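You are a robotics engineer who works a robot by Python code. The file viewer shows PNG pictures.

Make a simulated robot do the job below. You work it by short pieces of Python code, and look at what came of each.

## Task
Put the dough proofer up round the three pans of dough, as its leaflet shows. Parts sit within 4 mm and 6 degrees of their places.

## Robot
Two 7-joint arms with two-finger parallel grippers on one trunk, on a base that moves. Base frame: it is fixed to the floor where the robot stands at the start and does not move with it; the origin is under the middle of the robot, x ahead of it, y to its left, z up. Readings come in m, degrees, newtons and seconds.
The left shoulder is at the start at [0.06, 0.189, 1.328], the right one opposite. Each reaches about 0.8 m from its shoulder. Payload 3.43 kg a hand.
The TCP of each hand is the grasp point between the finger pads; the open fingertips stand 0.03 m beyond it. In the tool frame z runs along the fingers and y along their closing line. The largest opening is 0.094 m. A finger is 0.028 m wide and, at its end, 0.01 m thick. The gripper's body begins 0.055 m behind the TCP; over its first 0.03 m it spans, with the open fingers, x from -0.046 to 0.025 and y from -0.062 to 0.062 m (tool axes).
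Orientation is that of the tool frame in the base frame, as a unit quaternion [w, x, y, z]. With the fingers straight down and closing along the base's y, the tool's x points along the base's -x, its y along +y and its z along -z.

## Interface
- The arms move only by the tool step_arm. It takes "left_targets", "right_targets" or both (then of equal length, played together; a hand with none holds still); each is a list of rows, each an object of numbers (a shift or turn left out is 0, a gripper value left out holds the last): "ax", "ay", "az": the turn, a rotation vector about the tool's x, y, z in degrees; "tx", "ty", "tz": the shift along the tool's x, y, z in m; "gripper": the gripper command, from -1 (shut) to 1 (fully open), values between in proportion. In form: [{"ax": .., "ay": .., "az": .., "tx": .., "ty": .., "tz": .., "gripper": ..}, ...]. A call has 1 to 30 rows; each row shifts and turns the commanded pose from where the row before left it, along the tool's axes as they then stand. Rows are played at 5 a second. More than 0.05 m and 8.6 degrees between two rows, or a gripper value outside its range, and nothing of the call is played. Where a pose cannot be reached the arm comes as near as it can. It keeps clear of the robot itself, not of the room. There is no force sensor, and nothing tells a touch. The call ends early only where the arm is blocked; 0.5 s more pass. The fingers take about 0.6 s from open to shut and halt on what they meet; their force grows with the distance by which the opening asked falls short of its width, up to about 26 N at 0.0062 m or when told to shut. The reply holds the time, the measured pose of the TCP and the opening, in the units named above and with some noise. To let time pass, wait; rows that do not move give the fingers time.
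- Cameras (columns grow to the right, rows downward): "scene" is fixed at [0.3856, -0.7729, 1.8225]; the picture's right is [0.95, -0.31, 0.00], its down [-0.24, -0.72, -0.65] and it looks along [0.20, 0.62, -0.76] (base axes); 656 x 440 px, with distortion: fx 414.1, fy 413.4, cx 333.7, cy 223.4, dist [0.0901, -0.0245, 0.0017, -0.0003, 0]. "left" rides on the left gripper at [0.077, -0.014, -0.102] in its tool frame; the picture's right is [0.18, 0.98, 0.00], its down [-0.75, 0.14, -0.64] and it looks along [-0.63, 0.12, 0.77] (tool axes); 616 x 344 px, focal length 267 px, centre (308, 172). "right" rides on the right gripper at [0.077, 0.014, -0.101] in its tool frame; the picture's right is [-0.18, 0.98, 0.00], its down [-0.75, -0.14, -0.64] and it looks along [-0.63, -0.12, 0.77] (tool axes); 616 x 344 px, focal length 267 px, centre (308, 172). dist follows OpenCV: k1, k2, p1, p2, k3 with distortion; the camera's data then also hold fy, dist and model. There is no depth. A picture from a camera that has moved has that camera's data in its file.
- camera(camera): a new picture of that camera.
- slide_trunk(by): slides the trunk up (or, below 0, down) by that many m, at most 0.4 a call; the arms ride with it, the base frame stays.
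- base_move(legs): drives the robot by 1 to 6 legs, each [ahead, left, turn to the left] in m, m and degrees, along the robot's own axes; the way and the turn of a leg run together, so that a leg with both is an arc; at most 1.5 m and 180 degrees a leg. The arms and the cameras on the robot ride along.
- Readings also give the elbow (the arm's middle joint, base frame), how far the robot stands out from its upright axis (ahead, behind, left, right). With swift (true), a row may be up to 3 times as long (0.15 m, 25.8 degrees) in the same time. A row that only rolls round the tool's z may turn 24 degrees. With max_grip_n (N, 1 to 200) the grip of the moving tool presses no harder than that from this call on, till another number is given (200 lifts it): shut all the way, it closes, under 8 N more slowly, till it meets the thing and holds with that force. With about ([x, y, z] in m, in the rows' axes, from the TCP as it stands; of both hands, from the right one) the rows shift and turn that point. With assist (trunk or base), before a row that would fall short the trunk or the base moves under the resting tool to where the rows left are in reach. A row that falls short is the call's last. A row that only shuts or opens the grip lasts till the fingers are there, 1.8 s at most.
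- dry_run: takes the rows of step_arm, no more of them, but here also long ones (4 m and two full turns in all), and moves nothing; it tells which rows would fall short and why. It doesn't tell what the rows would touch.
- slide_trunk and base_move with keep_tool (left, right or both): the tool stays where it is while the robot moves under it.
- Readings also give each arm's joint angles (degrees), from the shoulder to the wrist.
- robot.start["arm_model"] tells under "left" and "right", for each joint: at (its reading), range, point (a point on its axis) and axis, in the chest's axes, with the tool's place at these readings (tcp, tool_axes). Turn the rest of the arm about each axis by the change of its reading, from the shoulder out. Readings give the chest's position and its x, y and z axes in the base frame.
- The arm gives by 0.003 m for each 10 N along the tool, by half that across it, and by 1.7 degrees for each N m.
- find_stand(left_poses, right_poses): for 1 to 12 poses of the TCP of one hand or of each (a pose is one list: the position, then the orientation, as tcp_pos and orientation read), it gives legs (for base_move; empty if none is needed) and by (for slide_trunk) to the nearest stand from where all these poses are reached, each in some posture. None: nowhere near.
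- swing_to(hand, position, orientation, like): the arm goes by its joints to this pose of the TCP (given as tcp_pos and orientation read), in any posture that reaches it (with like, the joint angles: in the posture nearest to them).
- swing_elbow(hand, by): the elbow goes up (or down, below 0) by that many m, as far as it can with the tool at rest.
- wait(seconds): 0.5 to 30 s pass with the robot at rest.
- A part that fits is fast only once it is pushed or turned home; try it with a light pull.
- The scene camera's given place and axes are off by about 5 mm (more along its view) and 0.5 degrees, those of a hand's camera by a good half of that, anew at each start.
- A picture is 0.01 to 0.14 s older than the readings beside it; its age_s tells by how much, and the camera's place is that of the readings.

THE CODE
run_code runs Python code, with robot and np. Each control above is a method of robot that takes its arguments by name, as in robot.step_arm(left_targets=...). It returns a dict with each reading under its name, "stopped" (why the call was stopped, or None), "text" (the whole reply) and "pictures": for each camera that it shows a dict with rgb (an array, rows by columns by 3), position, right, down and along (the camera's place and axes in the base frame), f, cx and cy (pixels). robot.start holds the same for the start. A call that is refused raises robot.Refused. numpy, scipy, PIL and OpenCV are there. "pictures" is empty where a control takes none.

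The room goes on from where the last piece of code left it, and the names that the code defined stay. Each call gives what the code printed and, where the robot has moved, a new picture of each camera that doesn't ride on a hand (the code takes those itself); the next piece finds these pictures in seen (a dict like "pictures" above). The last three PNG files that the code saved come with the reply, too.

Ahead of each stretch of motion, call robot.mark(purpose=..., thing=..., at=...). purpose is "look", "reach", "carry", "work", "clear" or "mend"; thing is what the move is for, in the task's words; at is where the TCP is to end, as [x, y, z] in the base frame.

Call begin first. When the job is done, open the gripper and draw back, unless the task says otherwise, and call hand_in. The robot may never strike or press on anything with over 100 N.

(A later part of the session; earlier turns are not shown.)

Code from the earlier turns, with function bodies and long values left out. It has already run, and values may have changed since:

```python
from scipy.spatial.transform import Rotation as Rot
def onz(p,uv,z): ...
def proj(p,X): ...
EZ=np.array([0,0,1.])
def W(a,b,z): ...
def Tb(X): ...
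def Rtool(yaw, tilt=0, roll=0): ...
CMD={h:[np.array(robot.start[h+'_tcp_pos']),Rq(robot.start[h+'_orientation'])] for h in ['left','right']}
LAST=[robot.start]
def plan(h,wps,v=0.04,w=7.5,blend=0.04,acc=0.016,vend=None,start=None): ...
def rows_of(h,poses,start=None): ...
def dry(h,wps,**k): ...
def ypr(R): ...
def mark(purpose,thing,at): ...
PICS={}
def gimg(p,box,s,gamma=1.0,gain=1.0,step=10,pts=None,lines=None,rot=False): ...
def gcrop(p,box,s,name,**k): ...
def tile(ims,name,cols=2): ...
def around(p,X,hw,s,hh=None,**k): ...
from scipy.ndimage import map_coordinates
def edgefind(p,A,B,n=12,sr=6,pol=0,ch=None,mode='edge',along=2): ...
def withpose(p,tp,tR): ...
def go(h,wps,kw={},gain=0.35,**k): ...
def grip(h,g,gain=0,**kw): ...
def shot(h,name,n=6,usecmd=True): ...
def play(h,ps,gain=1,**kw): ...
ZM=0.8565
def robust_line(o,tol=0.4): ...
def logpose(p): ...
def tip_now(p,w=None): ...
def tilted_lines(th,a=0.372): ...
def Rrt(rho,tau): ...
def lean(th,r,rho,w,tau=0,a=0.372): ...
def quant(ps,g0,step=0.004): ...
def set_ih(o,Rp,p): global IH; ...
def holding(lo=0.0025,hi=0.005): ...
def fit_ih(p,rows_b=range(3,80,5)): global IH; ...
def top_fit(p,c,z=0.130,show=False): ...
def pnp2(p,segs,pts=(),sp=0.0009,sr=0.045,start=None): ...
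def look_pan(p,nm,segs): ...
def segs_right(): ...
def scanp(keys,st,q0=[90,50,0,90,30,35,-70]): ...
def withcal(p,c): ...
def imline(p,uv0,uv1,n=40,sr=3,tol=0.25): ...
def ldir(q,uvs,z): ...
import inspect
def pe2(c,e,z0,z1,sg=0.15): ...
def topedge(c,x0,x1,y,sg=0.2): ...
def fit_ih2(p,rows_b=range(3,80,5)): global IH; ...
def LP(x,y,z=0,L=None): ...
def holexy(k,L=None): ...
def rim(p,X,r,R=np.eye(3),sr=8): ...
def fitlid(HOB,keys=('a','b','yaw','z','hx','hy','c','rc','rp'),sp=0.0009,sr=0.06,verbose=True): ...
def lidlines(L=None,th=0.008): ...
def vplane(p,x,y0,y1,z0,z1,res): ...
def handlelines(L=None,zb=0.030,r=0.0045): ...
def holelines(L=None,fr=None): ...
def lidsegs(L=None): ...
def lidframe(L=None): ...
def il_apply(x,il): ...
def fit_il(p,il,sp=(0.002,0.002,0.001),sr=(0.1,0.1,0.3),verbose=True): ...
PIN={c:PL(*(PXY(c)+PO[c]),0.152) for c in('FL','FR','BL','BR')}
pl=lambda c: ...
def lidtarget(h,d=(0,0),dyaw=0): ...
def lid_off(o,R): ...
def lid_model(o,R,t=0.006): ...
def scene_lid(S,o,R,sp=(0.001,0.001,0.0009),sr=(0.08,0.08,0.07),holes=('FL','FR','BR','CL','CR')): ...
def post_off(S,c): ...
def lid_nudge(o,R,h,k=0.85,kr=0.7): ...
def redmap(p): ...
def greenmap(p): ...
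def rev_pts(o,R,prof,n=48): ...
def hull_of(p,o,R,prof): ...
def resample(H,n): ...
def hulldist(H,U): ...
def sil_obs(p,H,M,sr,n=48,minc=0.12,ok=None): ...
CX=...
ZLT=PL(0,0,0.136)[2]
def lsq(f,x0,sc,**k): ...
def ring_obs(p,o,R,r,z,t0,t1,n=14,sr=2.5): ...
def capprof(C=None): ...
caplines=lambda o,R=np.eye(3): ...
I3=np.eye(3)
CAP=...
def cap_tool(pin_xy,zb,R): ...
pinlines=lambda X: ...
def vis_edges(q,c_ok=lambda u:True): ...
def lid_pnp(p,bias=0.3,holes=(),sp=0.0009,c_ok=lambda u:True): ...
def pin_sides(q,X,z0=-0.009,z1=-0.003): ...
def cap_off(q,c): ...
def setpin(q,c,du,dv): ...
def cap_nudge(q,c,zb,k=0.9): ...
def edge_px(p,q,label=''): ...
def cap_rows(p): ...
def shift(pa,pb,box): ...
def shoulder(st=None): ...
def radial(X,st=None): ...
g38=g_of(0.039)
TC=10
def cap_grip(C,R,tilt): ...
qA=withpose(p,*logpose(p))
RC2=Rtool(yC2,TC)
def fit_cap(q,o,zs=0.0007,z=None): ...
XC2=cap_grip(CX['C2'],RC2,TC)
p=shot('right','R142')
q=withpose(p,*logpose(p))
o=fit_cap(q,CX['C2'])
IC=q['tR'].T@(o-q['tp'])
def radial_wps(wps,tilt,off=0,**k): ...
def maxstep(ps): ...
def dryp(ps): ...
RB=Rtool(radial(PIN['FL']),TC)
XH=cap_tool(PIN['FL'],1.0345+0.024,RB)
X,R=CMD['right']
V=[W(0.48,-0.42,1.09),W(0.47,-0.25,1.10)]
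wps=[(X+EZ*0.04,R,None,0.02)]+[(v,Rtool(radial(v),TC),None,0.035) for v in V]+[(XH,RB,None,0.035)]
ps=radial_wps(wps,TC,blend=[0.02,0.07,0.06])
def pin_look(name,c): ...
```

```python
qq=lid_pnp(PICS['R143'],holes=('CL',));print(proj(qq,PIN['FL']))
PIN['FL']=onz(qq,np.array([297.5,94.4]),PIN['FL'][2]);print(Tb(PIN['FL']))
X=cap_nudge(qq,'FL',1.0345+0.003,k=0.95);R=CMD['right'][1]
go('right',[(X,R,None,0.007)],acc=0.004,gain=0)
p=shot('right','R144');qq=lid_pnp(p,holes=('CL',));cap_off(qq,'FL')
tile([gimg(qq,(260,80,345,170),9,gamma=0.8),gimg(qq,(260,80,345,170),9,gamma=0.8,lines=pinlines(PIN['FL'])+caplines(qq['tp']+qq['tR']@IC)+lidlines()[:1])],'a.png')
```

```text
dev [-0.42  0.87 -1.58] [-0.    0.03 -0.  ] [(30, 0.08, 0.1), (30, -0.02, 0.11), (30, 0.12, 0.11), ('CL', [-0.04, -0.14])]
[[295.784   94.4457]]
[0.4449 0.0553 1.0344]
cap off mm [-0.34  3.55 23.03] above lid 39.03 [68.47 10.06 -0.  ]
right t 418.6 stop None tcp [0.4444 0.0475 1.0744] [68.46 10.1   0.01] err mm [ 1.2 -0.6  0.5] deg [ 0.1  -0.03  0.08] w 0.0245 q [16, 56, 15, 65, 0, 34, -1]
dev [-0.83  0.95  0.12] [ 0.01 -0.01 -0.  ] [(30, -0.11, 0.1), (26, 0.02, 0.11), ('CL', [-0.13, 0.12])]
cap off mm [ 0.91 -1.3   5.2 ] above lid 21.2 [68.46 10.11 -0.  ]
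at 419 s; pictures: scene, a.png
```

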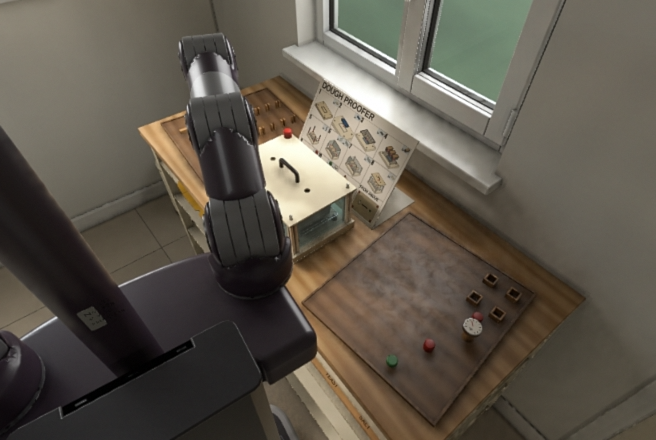

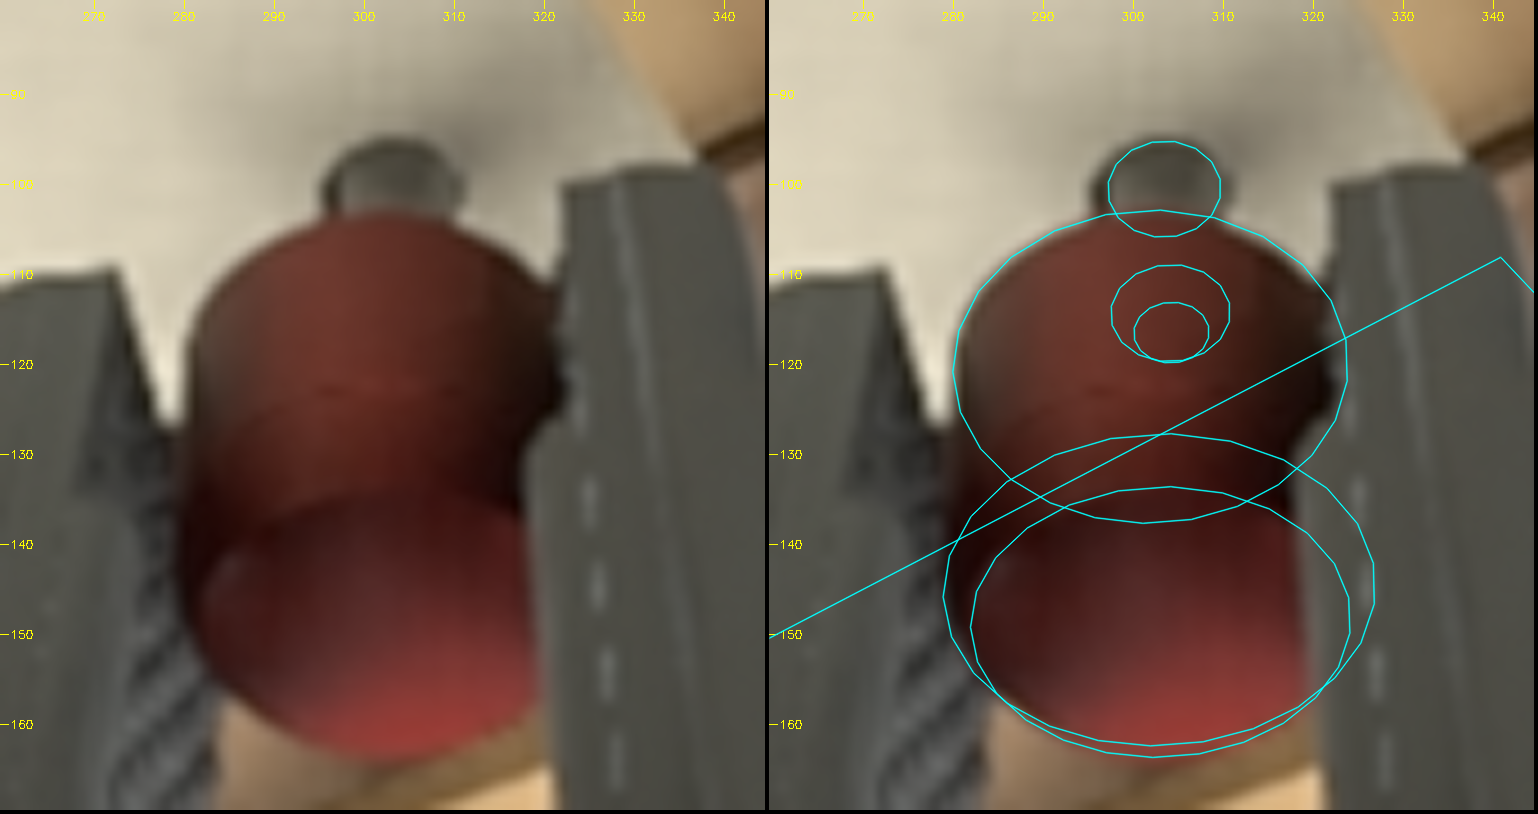

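```python
X=cap_nudge(qq,'FL',1.0345+0.001,k=0.65);R=CMD['right'][1]
go('right',[(X,R,None,0.002),(X-EZ*0.008,R,None,0.003)],acc=0.004,blend=0.0005,gain=0)
print('aimed above lid',(1.0345+0.001-0.008-ZLT)*1000)
p=shot('right','R145');qq=lid_pnp(p,holes=('CL',));o=cap_off(qq,'FL')
tile([gimg(qq,(260,80,345,170),9,gamma=0.8,lines=caplines(qq['tp']+qq['tR']@IC)+lidlines()[:1])],'a.png',1)
```

```text
cap off mm [ 0.91 -1.3   5.2 ] above lid 21.2 [68.46 10.11 -0.  ]
right t 420.0 stop None tcp [0.4429 0.0474 1.0614] [68.5  10.03  0.08] err mm [ 0.2 -1.6 -0.4] deg [0.06 0.07 0.13] w 0.0245 q [16, 58, 15, 64, 0, 33, -1]
aimed above lid 9.139600376814938
dev [0.38 1.74 0.57] [ 0.01 -0.   -0.01] [(26, 0.06, 0.15), ('CL', [-0.04, -0.06])]
cap off mm [ 0.5  -0.68 -7.34] above lid 8.66 [68.49 10.04  0.08]
at 420 s; pictures: scene, a.png
```

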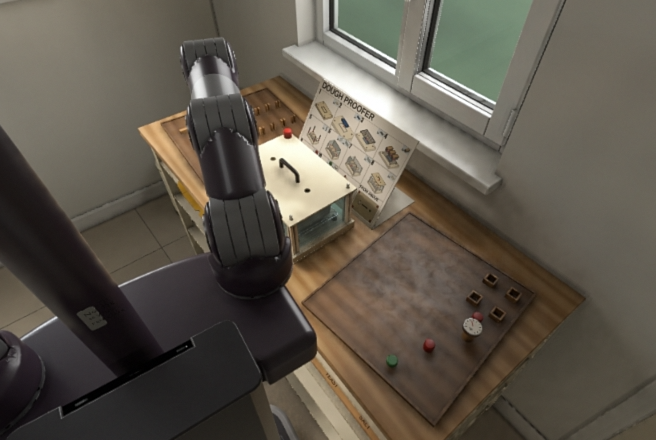

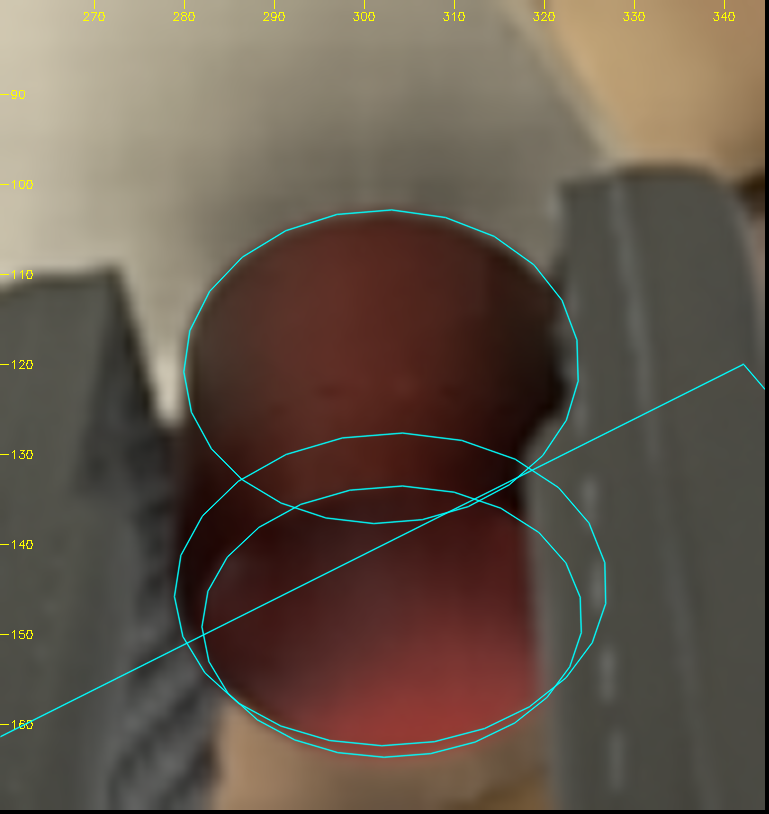

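```python
def press_pull(c,above,tag,holes=(),over=0.007,pull=0.0024,seat=0.001):
    X,R=CMD['right'];d=above-seat
    go('right',[(X-EZ*(d+over),R,None,0.003)],acc=0.004,gain=0);z1=LAST[0]['right_tcp_pos'][2]
    pa=shot('right',tag+'a');qa=lid_pnp(pa,holes=holes);cap_off(qa,c);edge_px(pa,qa,'pressed')
    go('right',[(X-EZ*(d-pull),R,None,0.003)],acc=0.004,gain=0);z2=LAST[0]['right_tcp_pos'][2]
    pb=shot('right',tag+'b');edge_px(pb,qa,'pulled');print('hand rose by reading',round((z2-z1)*1000,2))
    for k in holes:
        Pa,Pb=[rim(dict(qa,rgb=x['rgb']),LP(*holexy(k)[:2]),holexy(k)[2],sr=5) for x in(pa,pb)]
        if Pa is not None and Pb is not None: print(k,'moved px',((Pb.max(0)+Pb.min(0))-(Pa.max(0)+Pa.min(0)))/2,'per mm of lift',(proj(qa,LP(*holexy(k)[:2],-0.001))[0]-proj(qa,LP(*holexy(k)[:2]))[0]).round(2))
    tile([gimg(pa,(220,60,400,170),5,gamma=0.7),gimg(pb,(220,60,400,170),5,gamma=0.7)],'a.png');return qa,pb
mark('work','red cap',cap_tool(PIN['FL'],ZLT,RB))
qa,pb=press_pull('FL',0.0089,'R146',holes=('CL',))
```

```text
right t 421.3 stop None tcp [0.4441 0.0485 1.0532] [68.37 10.33  0.14] err mm [ 1.5 -0.5  6.3] deg [0.36 0.01 0.01] w 0.0245 q [16, 60, 15, 62, 0, 33, -1]
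dev [-0.77  1.27  0.2 ] [ 0.01 -0.   -0.01] [(27, 0.02, 0.18), ('CL', [-0.02, -0.05])]
cap off mm [  0.65   0.09 -15.91] above lid 0.09 [68.35 10.34  0.14]
pressed [0.27]
right t 422.6 stop None tcp [0.4449 0.0484 1.055 ] [68.32 10.27  0.19] err mm [ 2.2 -0.6 -1.4] deg [ 0.32  0.07 -0.03] w 0.0245 q [16, 59, 15, 63, 1, 32, -1]
pulled [0.17]
hand rose by reading 2.4
CL moved px [0.0625 0.    ] per mm of lift [ 0.77 -1.15]
at 423 s; pictures: scene, a.png
```

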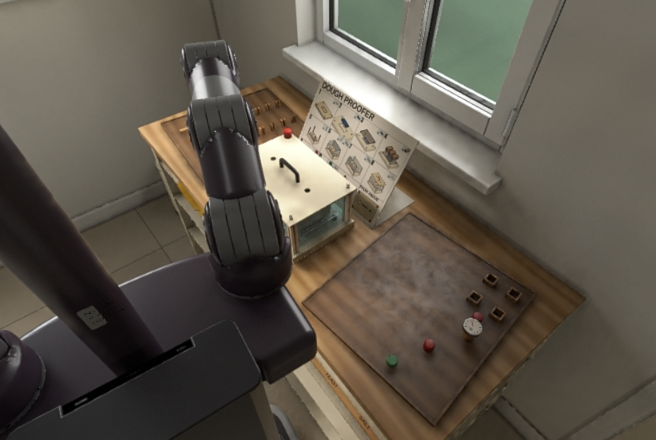

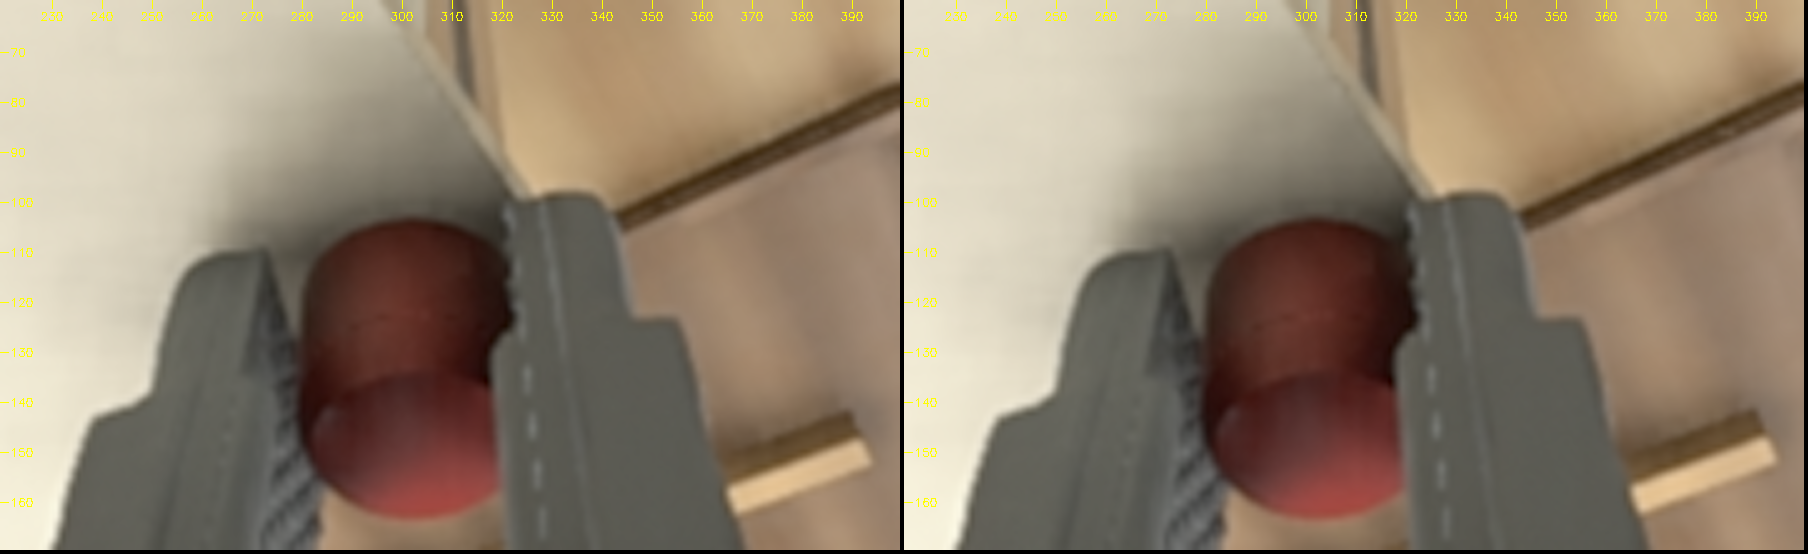

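```python
X,R=CMD['right']
go('right',[(X-EZ*0.0042,R,None,0.003)],acc=0.004,gain=0)
X,R=CMD['right']
RC3=Rtool(radial(CX['C3']),0);XC3=CX['C3']+EZ*0.033
V=[W(0.455,-0.05,1.108),W(0.48,-0.30,1.10),W(0.535,-0.61,0.98)]
wps=[(np.r_[X[:2],1.09],R,None,0.02),(V[0],Rtool(radial(V[0]),3),None,0.04),(V[1],Rtool(radial(V[1]),0),None,0.04),(V[2],Rtool(radial(V[2]),0),None,0.04),(XC3+EZ*0.04,RC3,None,0.03),(XC3,RC3,None,0.012)]
bl=[0.015,0.04,0.06,0.04,0.015]
dry('right',wps,blend=bl);print([Tb(P_).round(3).tolist() for P_,R_,g in plan('right',wps,blend=bl)])
```

```text
right t 423.3 stop None tcp [0.4433 0.0483 1.0541] [68.47 10.25 -0.05] err mm [ 0.7 -0.6  2. ] deg [ 0.22 -0.13  0.08] w 0.0245 q [16, 59, 15, 63, 0, 32, -1]
26 rows; every row is in reach
[[0.443, 0.049, 1.063], [0.443, 0.048, 1.083], [0.445, 0.027, 1.094], [0.45, -0.01, 1.101], [0.455, -0.049, 1.106], [0.459, -0.089, 1.107], [0.463, -0.128, 1.105], [0.467, -0.168, 1.104], [0.471, -0.208, 1.103], [0.475, -0.248, 1.102], [0.479, -0.287, 1.097], [0.485, -0.326, 1.089], [0.491, -0.363, 1.076], [0.498, -0.399, 1.061], [0.504, -0.436, 1.047], [0.511, -0.473, 1.033], [0.517, -0.51, 1.019], [0.524, -0.546, 1.005], [0.53, -0.583, 0.99], [0.536, -0.613, 0.973], [0.54, -0.636, 0.954], [0.544, -0.654, 0.935], [0.545, -0.659, 0.922], [0.545, -0.66, 0.91], [0.545, -0.66, 0.898], [0.545, -0.66, 0.89]]
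at 423 s; pictures: scene
```

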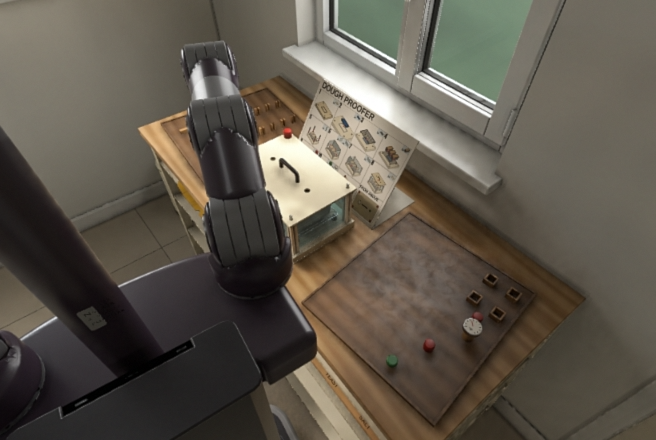

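```python
mark('clear','red cap',wps[0][0]);grip('right',g38)
mark('reach','red cap',XC3)
go('right',wps,blend=bl)
p=shot('right','R147');q=withpose(p,*logpose(p));o=fit_cap(q,CX['C3'])
tile([gimg(q,(245,80,355,185),8,gamma=0.8,lines=caplines(o))],'a.png',1);gcrop(q,(0,0,616,260),3,'b.png',gamma=0.8)
```

```text
right t 423.8 stop None tcp [0.4443 0.0478 1.0516] [68.39  9.85  0.1 ] err mm [ 1.6 -1.2 -0.5] deg [-0.1   0.15  0.03] w 0.0388 q [16, 60, 15, 63, 0, 33, -1]
right t 430.1 stop None tcp [ 0.544  -0.6617  0.8893] [-34.04  -0.01   0.17] err mm [-0.7 -1.7 -0.2] deg [ 0.15 -0.09 -0.14] w 0.0388 q [118, 58, 41, 71, 1, 10, -1]
cap [ 0.5444 -0.6589  0.8557] sd [0.22 0.12 0.41] 60 13 0.99 in tool [ 1.2   2.41 33.58]
at 430 s; pictures: scene, a.png, b.png
```

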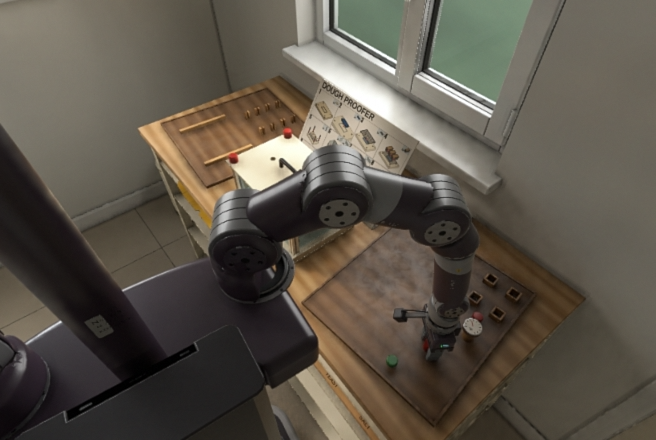

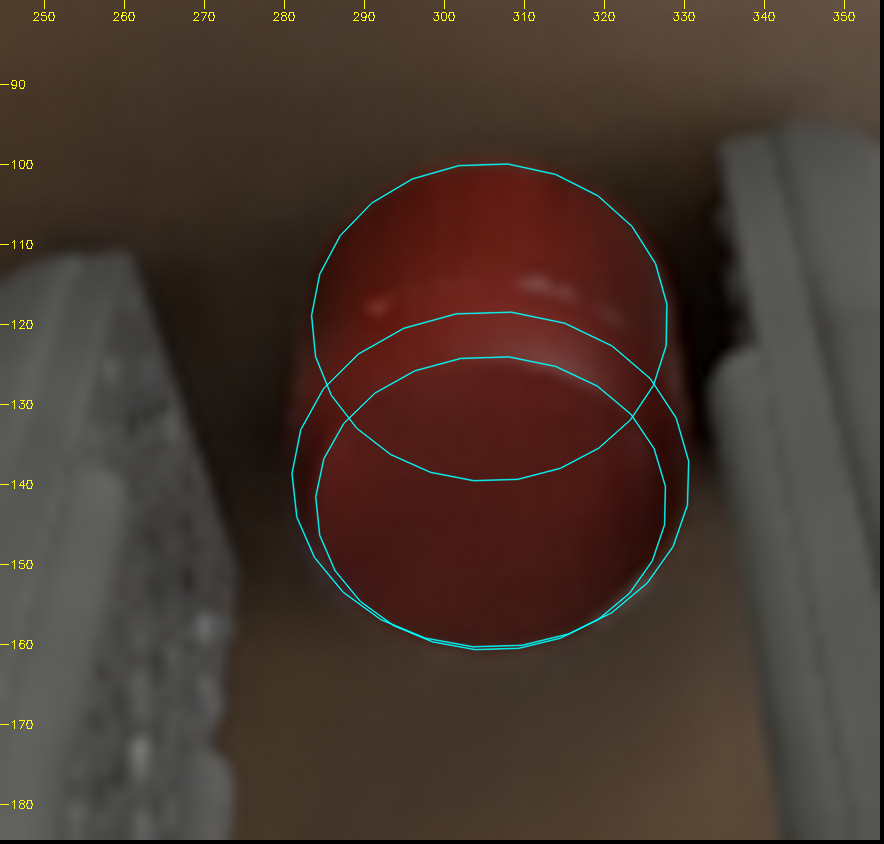

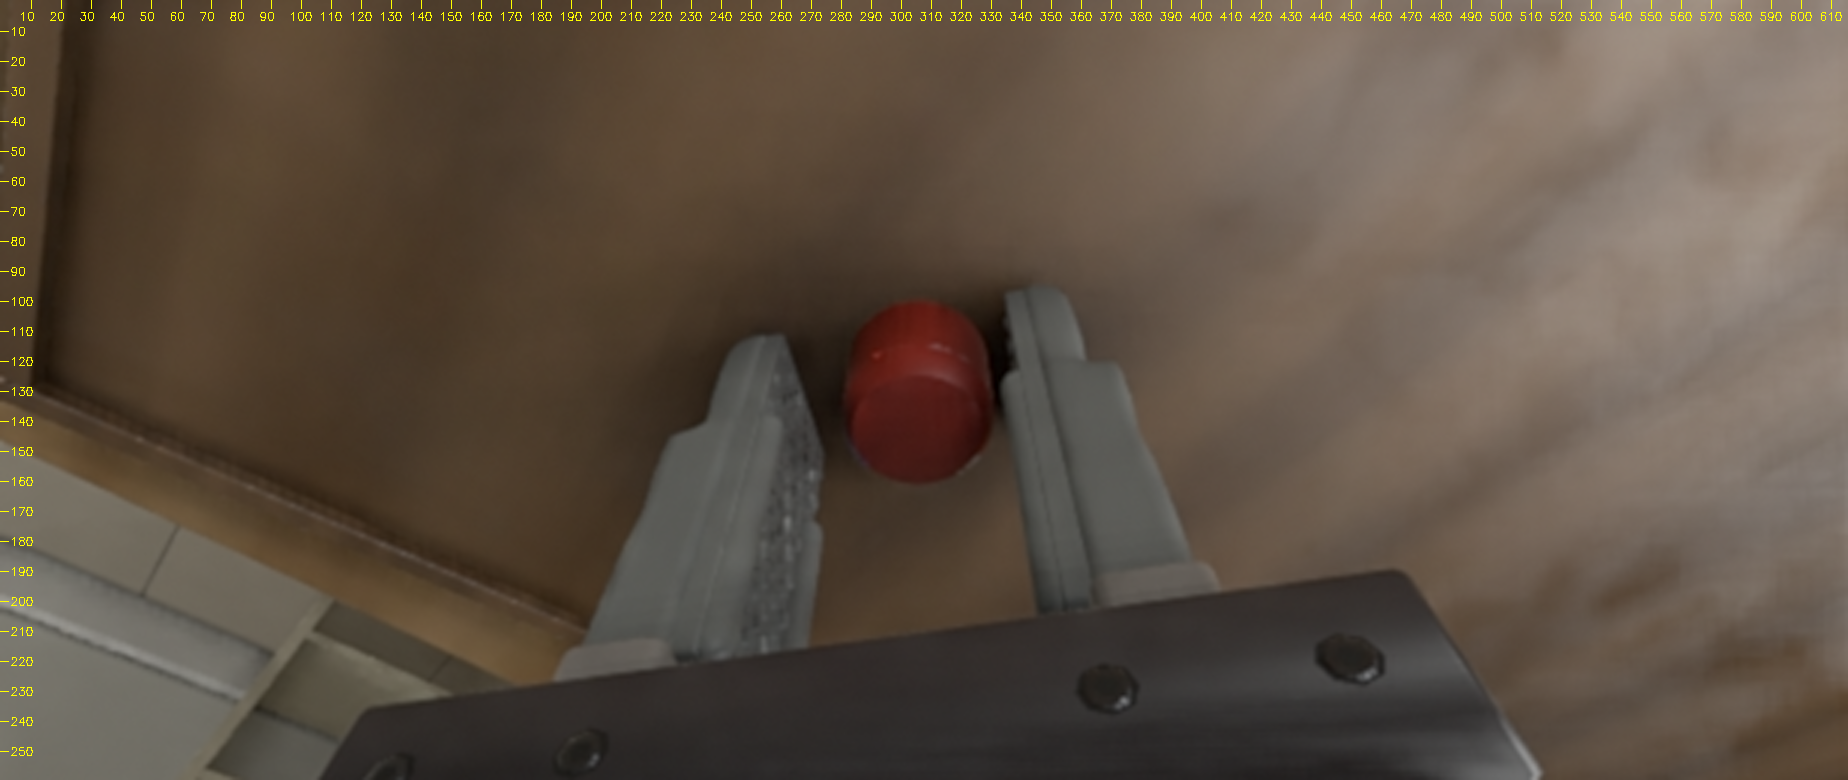

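```python
IC=q['tR'].T@(o-q['tp']);IC[1]=0
grip('right',-1);holding(0.02,0.028)
RB=Rtool(radial(PIN['FR']),0);XH=cap_tool(PIN['FR'],1.0345+0.027,RB);X,R=CMD['right']
V=W(0.475,-0.36,1.10)
wps=[(X+EZ*0.05,R,None,0.02),(V,Rtool(radial(V),0),None,0.04),(XH,RB,None,0.03)]
dry('right',wps,blend=[0.025,0.06])
mark('carry','red cap',cap_tool(PIN['FR'],ZLT,RB))
go('right',wps,blend=[0.025,0.06]);holding(0.02,0.028)
qq=pin_look('R148','FR')
```

```text
right t 430.7 stop None tcp [ 0.5441 -0.6613  0.889 ] [-34.04  -0.04   0.18] err mm [-0.1  0.  -0.3] deg [ 0.17 -0.07 -0.11] w 0.0251 q [118, 58, 41, 71, 1, 10, -1]
17 rows; every row is in reach
right t 435.1 stop None tcp [ 0.4479 -0.233   1.0957] [47.12 -0.02  0.01] err mm [0.5 1.5 0.6] deg [-0.01  0.02 -0.26] w 0.0251 q [37, 15, 39, 108, 0, 17, 0]
dev [1.36 0.69 0.42] [-0.01 -0.    0.03] [(24, 0.16, 0.08), (19, -0.16, 0.17), (30, 0.02, 0.06)]
(array([-0.0045,  0.0043]), array([ 0.8128, -0.5826,  0.    ]))
cap off mm [ 1.86  2.16 28.19] above lid 44.19 [47.15 -0.02 -0.  ]
at 435 s; pictures: scene, a.png, b.png
```

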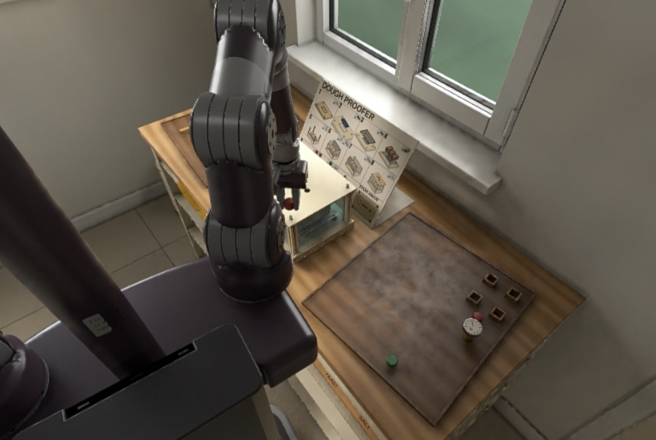

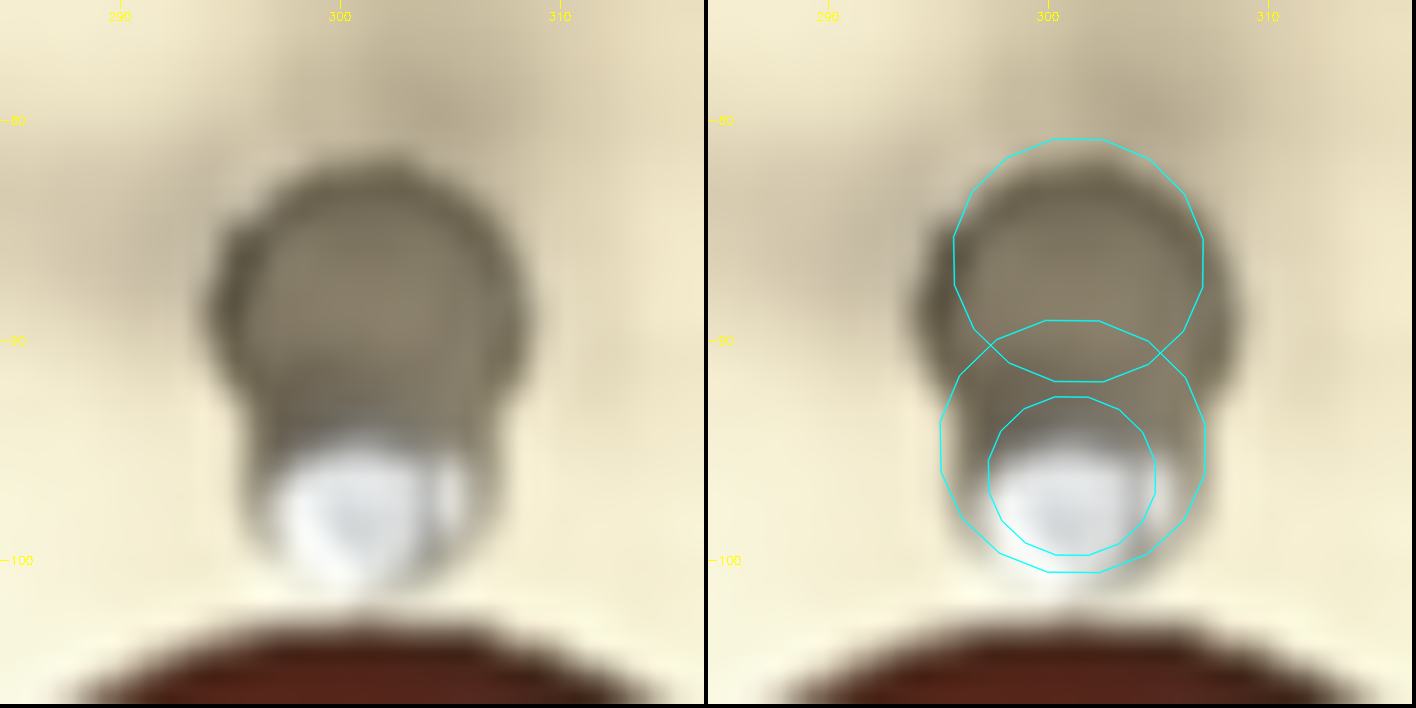

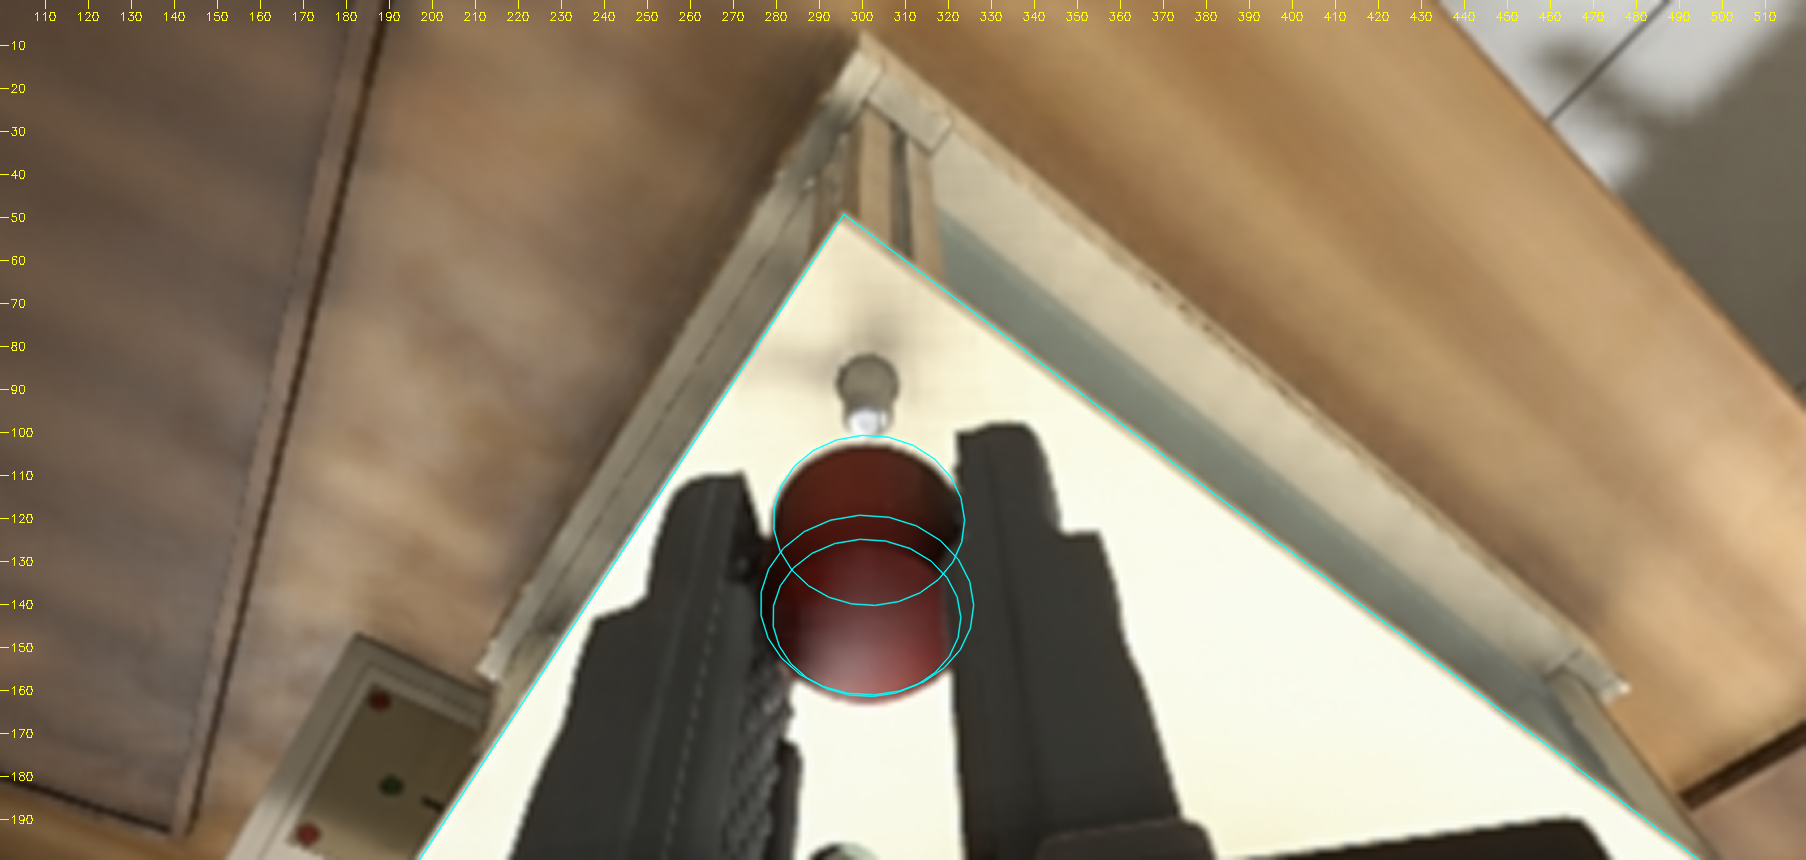

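```python
from scipy.ndimage import gaussian_filter1d as gf
def eobs_top(q,A,B,n=30,sr=3):
    a,b=proj(q,[A,B]);d=(b-a)/np.linalg.norm(b-a);nr=np.array([d[1],-d[0]]);ins=proj(q,[(A+B)/2*0.95+0.05*LP(0,0)])[0]-proj(q,[(A+B)/2])[0]
    if nr@ins>0: nr=-nr
    im=q['rgb'].astype(np.float32).mean(2);s=np.arange(-sr-1.5,sr+1.51,0.1);out=[]
    for t in np.linspace(0,1,n):
        c=proj(q,A+(B-A)*t)[0];pp=c+np.outer(s,nr)
        if pp.min()<2 or pp[:,0].max()>613: continue
        v=np.mean([map_coordinates(im,[(pp+k*d)[:,1],(pp+k*d)[:,0]],order=1) for k in(-1.5,-.5,.5,1.5)],0);g=-gf(v,5,order=1,mode='nearest')*10
        pk=[k for k in range(5,len(s)-5) if g[k]>=g[k-1] and g[k]>g[k+1] and g[k]>7]
        if pk: out.append((c+s[pk[0]]*nr,float(g[pk[0]]),float(s[pk[0]]),t))
    o=robust_line(out,tol=0.3) if len(out)>4 else []
    return [x[0] for x in o] if len(o)>=5 else None
src=inspect.getsource(lid_pnp).replace('eobs(q,A,B,n=30,sr=sr)','eobs_top(q,A,B,n=30,sr=sr)');exec(src)
def refit_ic(p):
    global IC
    q=withpose(p,*logpose(p))
    for sr in(4,2.5):
        o=q['tp']+q['tR']@IC;A=ring_obs(q,o,I3,CAP['r'],0,-55,55,n=14,sr=sr);B=ring_obs(q,o,I3,CAP['r'],CAP['h1'],150,210,n=8,sr=sr);V=ring_obs(q,o,I3,CAP['r2'],CAP['h'],-50,50,sr=sr)
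        U=np.vstack([x for x in(A,B) if len(x)]);ic0=IC.copy()
        def f(x):
            o=q['tp']+q['tR']@(ic0+[x[0],x[1],0]);return np.r_[hulldist(hull_of(q,o,I3,capprof()),U)/0.4,(hulldist(hull_of(q,o,I3,capprof()[2:]),V)/0.5 if len(V) else []),(ic0[1]+x[1])/0.0002]
        x,sd=lsq(f,[0,0],[0.001]*2,loss='soft_l1');IC=ic0+[x[0],x[1],0]
    print('IC',(IC*1000).round(2),len(A),len(B),len(V),round(float(np.std(f(x))),2))
refit_ic(PICS['R148'])
qq=lid_pnp(PICS['R148']);print(pin_sides(qq,PIN['FR']),proj(qq,PIN['FR']));cap_off(qq,'FR')
tile([around(qq,PIN['FR']-EZ*0.008,16,22,lines=pinlines(PIN['FR'])+holelines()[1:2]),gimg(qq,(260,40,345,170),5.4,lines=caplines(qq['tp']+qq['tR']@IC)+lidlines()[:1])],'a.png')
```

```text
IC [ 0.08 -0.3  33.58] 14 8 14 0.53
dev [0.48 0.67 0.21] [ 0.02 -0.   -0.09] [(30, -0.58, 0.08), (20, 0.71, 0.24), (30, 0.02, 0.04)]
(array([-0.0047,  0.0033]), array([ 0.8082, -0.5889,  0.    ])) [[300.2317  97.3381]]
cap off mm [ 1.96  2.77 27.98] above lid 43.98 [47.03 -0.    0.02]
at 435 s; pictures: a.png
```

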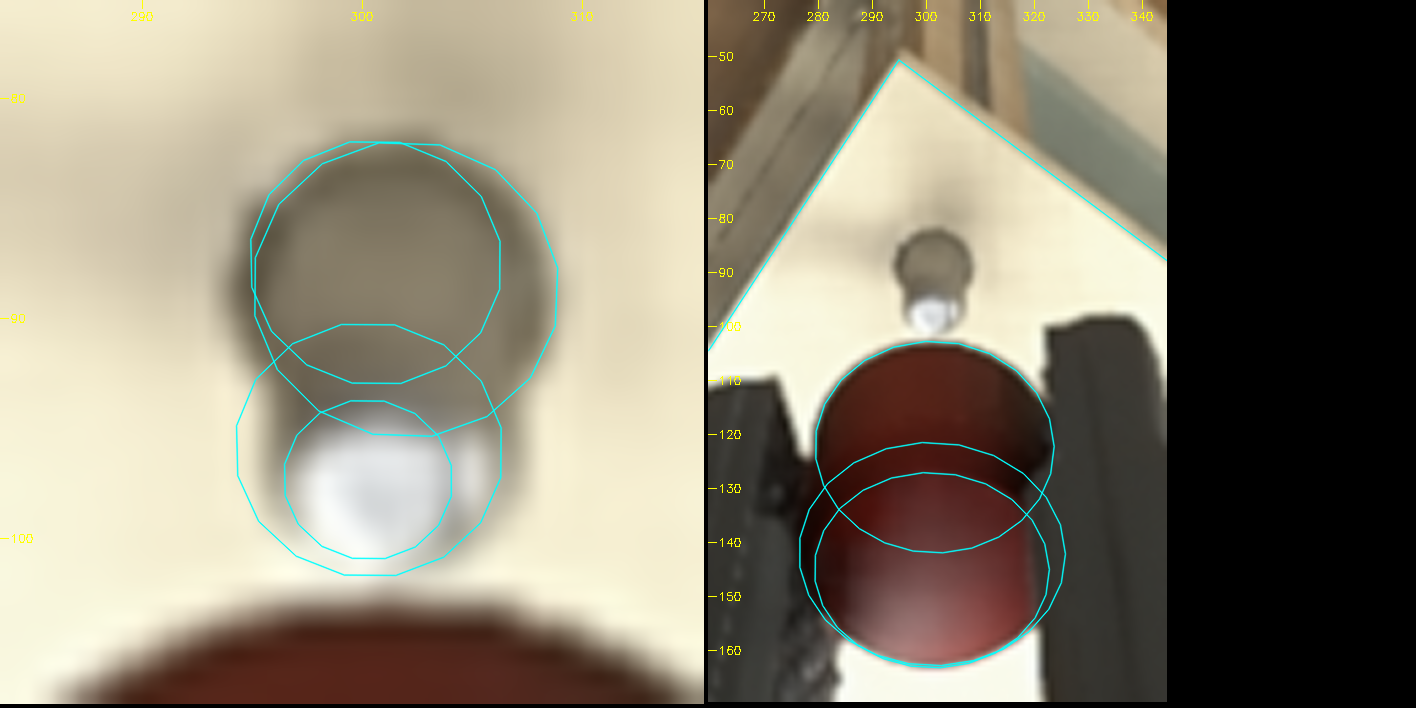

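```python
ok=lambda u:u[1]<88 or u[0]>400
qq=lid_pnp(PICS['R148'],c_ok=ok);print(proj(qq,PIN['FR']))
PIN['FR']=onz(qq,np.array([301.3,98.2]),PIN['FR'][2]);print(Tb(PIN['FR']))
X=cap_nudge(qq,'FR',1.0345+0.003,k=0.8);R=CMD['right'][1]
go('right',[(X,R,None,0.007)],acc=0.004,gain=0)
p=shot('right','R149');qq=lid_pnp(p,c_ok=lambda u:u[1]<100 or u[0]>400);cap_off(qq,'FR')
tile([gimg(qq,(260,55,345,170),8,gamma=0.8),gimg(qq,(260,55,345,170),8,gamma=0.8,lines=pinlines(PIN['FR'])+caplines(qq['tp']+qq['tR']@IC)+lidlines()[:1])],'a.png')
```

```text
dev [0.48 0.67 0.21] [ 0.02 -0.   -0.09] [(30, -0.58, 0.08), (20, 0.71, 0.24), (30, 0.02, 0.04)]
[[300.2317  97.3381]]
[ 0.4466 -0.2344  1.0344]
cap off mm [ 1.89  1.87 27.98] above lid 43.98 [47.03 -0.    0.02]
right t 436.5 stop None tcp [ 0.4464 -0.2361  1.0699] [47.11  0.05 -0.01] err mm [ 0.1 -1.1 -0.8] deg [ 0.03 -0.04 -0.24] w 0.0251 q [37, 19, 42, 106, 0, 13, -1]
dev [0.24 0.   0.07] [ 0.   -0.   -0.01] [(30, 0.02, 0.06)]
cap off mm [ 0.15 -1.93  2.02] above lid 18.02 [47.11  0.05 -0.01]
at 437 s; pictures: scene, a.png
```

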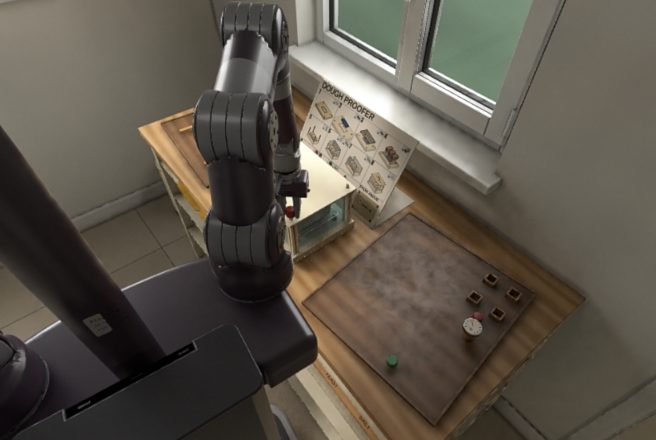

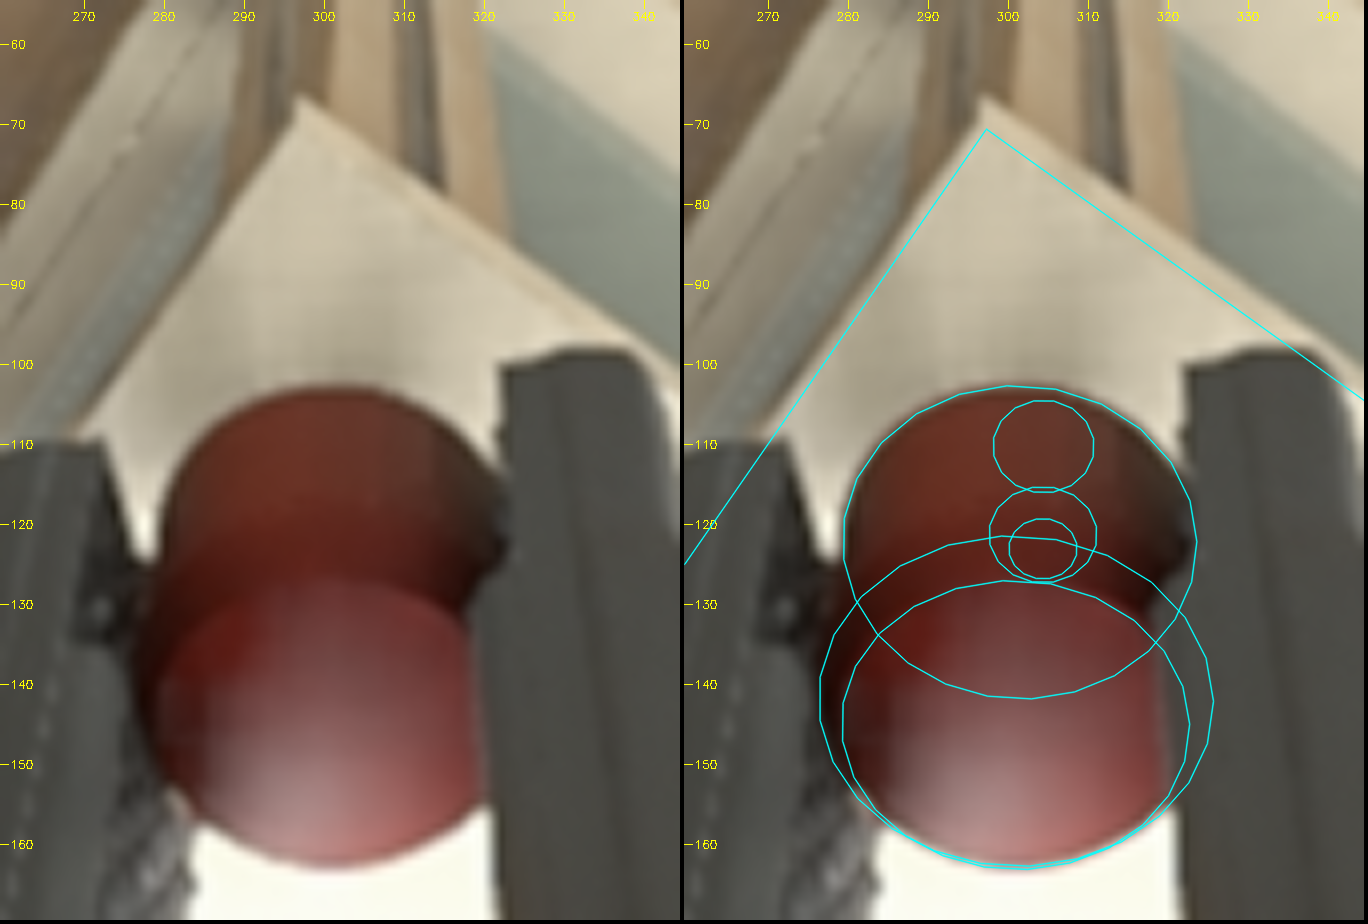

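```python
qA=lid_pnp(PICS['R148'],c_ok=ok);qB=qq
Cn=LP(-0.113,-0.163,-0.006)
def corner_uv(q,L=0.022):
    ls=[]
    for d in[(1,0),(0,1)]:
        A=LP(-0.113+d[0]*0.003,-0.163+d[1]*0.003,-0.006);B=LP(-0.113+d[0]*L,-0.163+d[1]*L,-0.006)
        o=robust_line([x for x in edgefind(q,A,B,n=16,sr=2.2,along=1.0) if x[1]>3],tol=0.3);P=np.array([x[0] for x in o]);a,b=proj(q,[A,B]);t=(b-a)/np.linalg.norm(b-a);n=np.array([t[1],-t[0]]);ls.append((n,(P@n).mean()));print(len(o),np.round([x[2] for x in o],1))
    return np.linalg.solve(np.array([l[0] for l in ls]),np.array([l[1] for l in ls]))
uA,uB=corner_uv(qA),corner_uv(qB);XA_,XB2=onz(qA,uA,Cn[2]),onz(qB,uB,Cn[2]);print(uA,uB,Tb(XA_-Cn)*1000,Tb(XB2-Cn)*1000)
tile([around(qA,Cn,16,22,pts=None) if False else around(qA,Cn,16,22,lines=lidlines(th=0.006)),around(qB,Cn,16,22,lines=lidlines(th=0.006))],'a.png')
qB2=withpose(qB,qB['tp']+(XA_-XB2),qB['tR']);cap_off(qB2,'FR')
```

```text
dev [0.48 0.67 0.21] [ 0.02 -0.   -0.09] [(30, -0.58, 0.08), (20, 0.71, 0.24), (30, 0.02, 0.04)]
16 [0.9 0.9 0.8 0.9 0.9 0.9 0.9 0.9 0.8 0.8 0.8 0.9 0.9 0.9 0.9 0.8]
16 [-0.4 -0.5 -0.3 -0.4 -0.1 -0.1 -0.2 -0.2 -0.4 -0.5 -0.3 -0.3 -0.3 -0.2 -0.3 -0.4]
16 [0.4 0.5 0.5 0.4 0.3 0.3 0.5 0.6 0.6 0.7 0.7 0.6 0.6 0.5 0.6 0.5]
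16 [0.1 0.2 0.1 0.1 0.3 0.3 0.4 0.2 0.  0.2 0.1 0.1 0.2 0.2 0.2 0.2]
[295.6519  48.7106] [298.0658  67.2115] [0.193 0.551 0.   ] [-0.1076  0.2995  0.    ]
cap off mm [ 0.45 -1.68  2.02] above lid 18.02 [47.11  0.05 -0.01]
at 437 s; pictures: a.png
```

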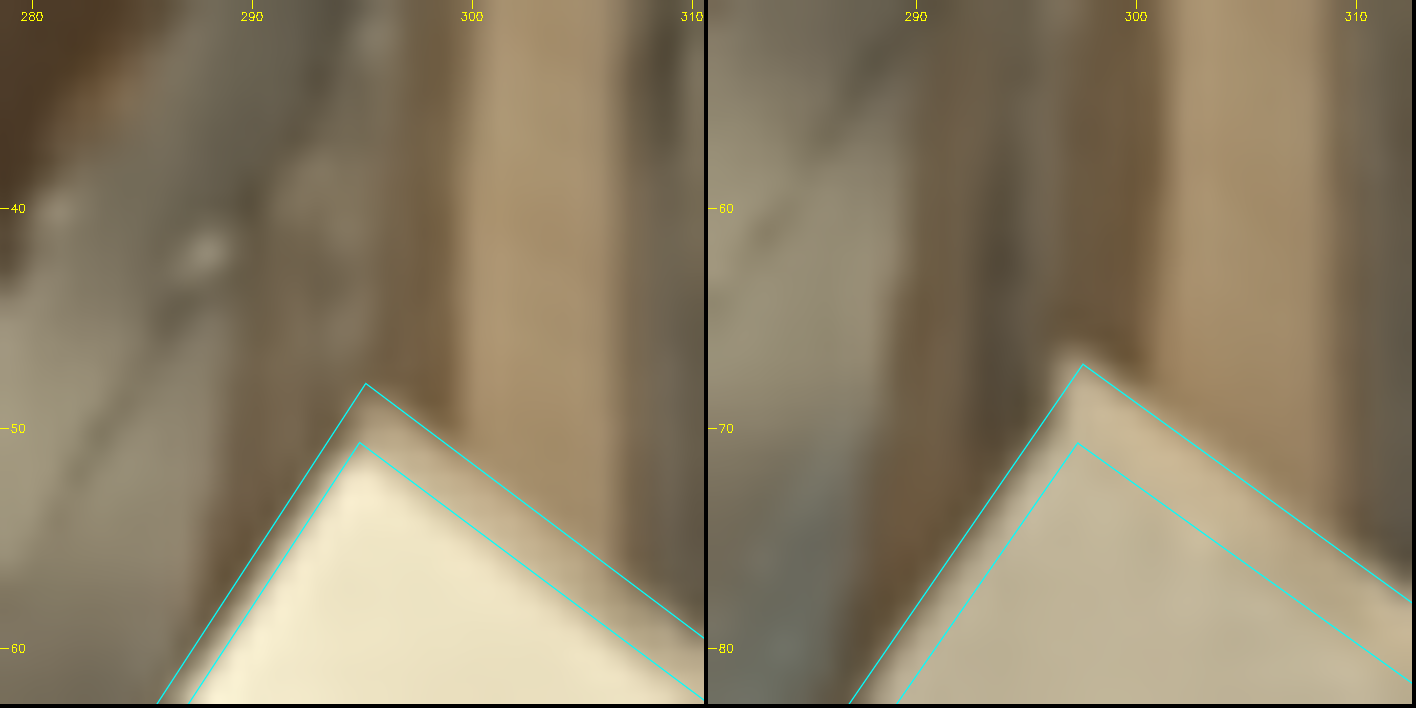

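```python
X=cap_nudge(qB2,'FR',1.0345+0.0007,k=0.65);R=CMD['right'][1]
go('right',[(X,R,None,0.001),(X-EZ*0.008,R,None,0.003)],acc=0.004,blend=0.0005,gain=0)
print('aimed above lid',(1.0345+0.0007-0.008-ZLT)*1000)
p=shot('right','R150');qq=lid_pnp(p,c_ok=lambda u:u[0]>400);u=corner_uv(qq,0.018);qq=withpose(qq,qq['tp']+(XA_-onz(qq,u,Cn[2])),qq['tR']);o=cap_off(qq,'FR')
tile([gimg(qq,(260,55,345,170),8,gamma=0.8,lines=caplines(qq['tp']+qq['tR']@IC)+lidlines(th=0.006))],'a.png',1)
```

```text
cap off mm [ 0.45 -1.68  2.02] above lid 18.02 [47.11  0.05 -0.01]
right t 438.0 stop None tcp [ 0.4466 -0.2353  1.0606] [47.11  0.07  0.04] err mm [ 0.6 -1.4 -0.8] deg [ 0.07 -0.02 -0.25] w 0.0251 q [37, 20, 42, 105, 0, 12, 0]
aimed above lid 8.839600376814971
dev [0.41 0.   0.13] [ 0. -0. -0.] [(30, 0.02, 0.03)]
8 [-0.1  0.  -1.6 -1.6 -1.6 -1.6 -1.6 -1.7]
16 [0.2 0.3 0.3 0.3 0.4 0.5 0.4 0.5 0.4 0.2 0.2 0.3 0.3 0.2 0.3 0.4]
cap off mm [ 0.9   0.2  -7.17] above lid 8.83 [47.1   0.07  0.04]
at 438 s; pictures: scene, a.png
```

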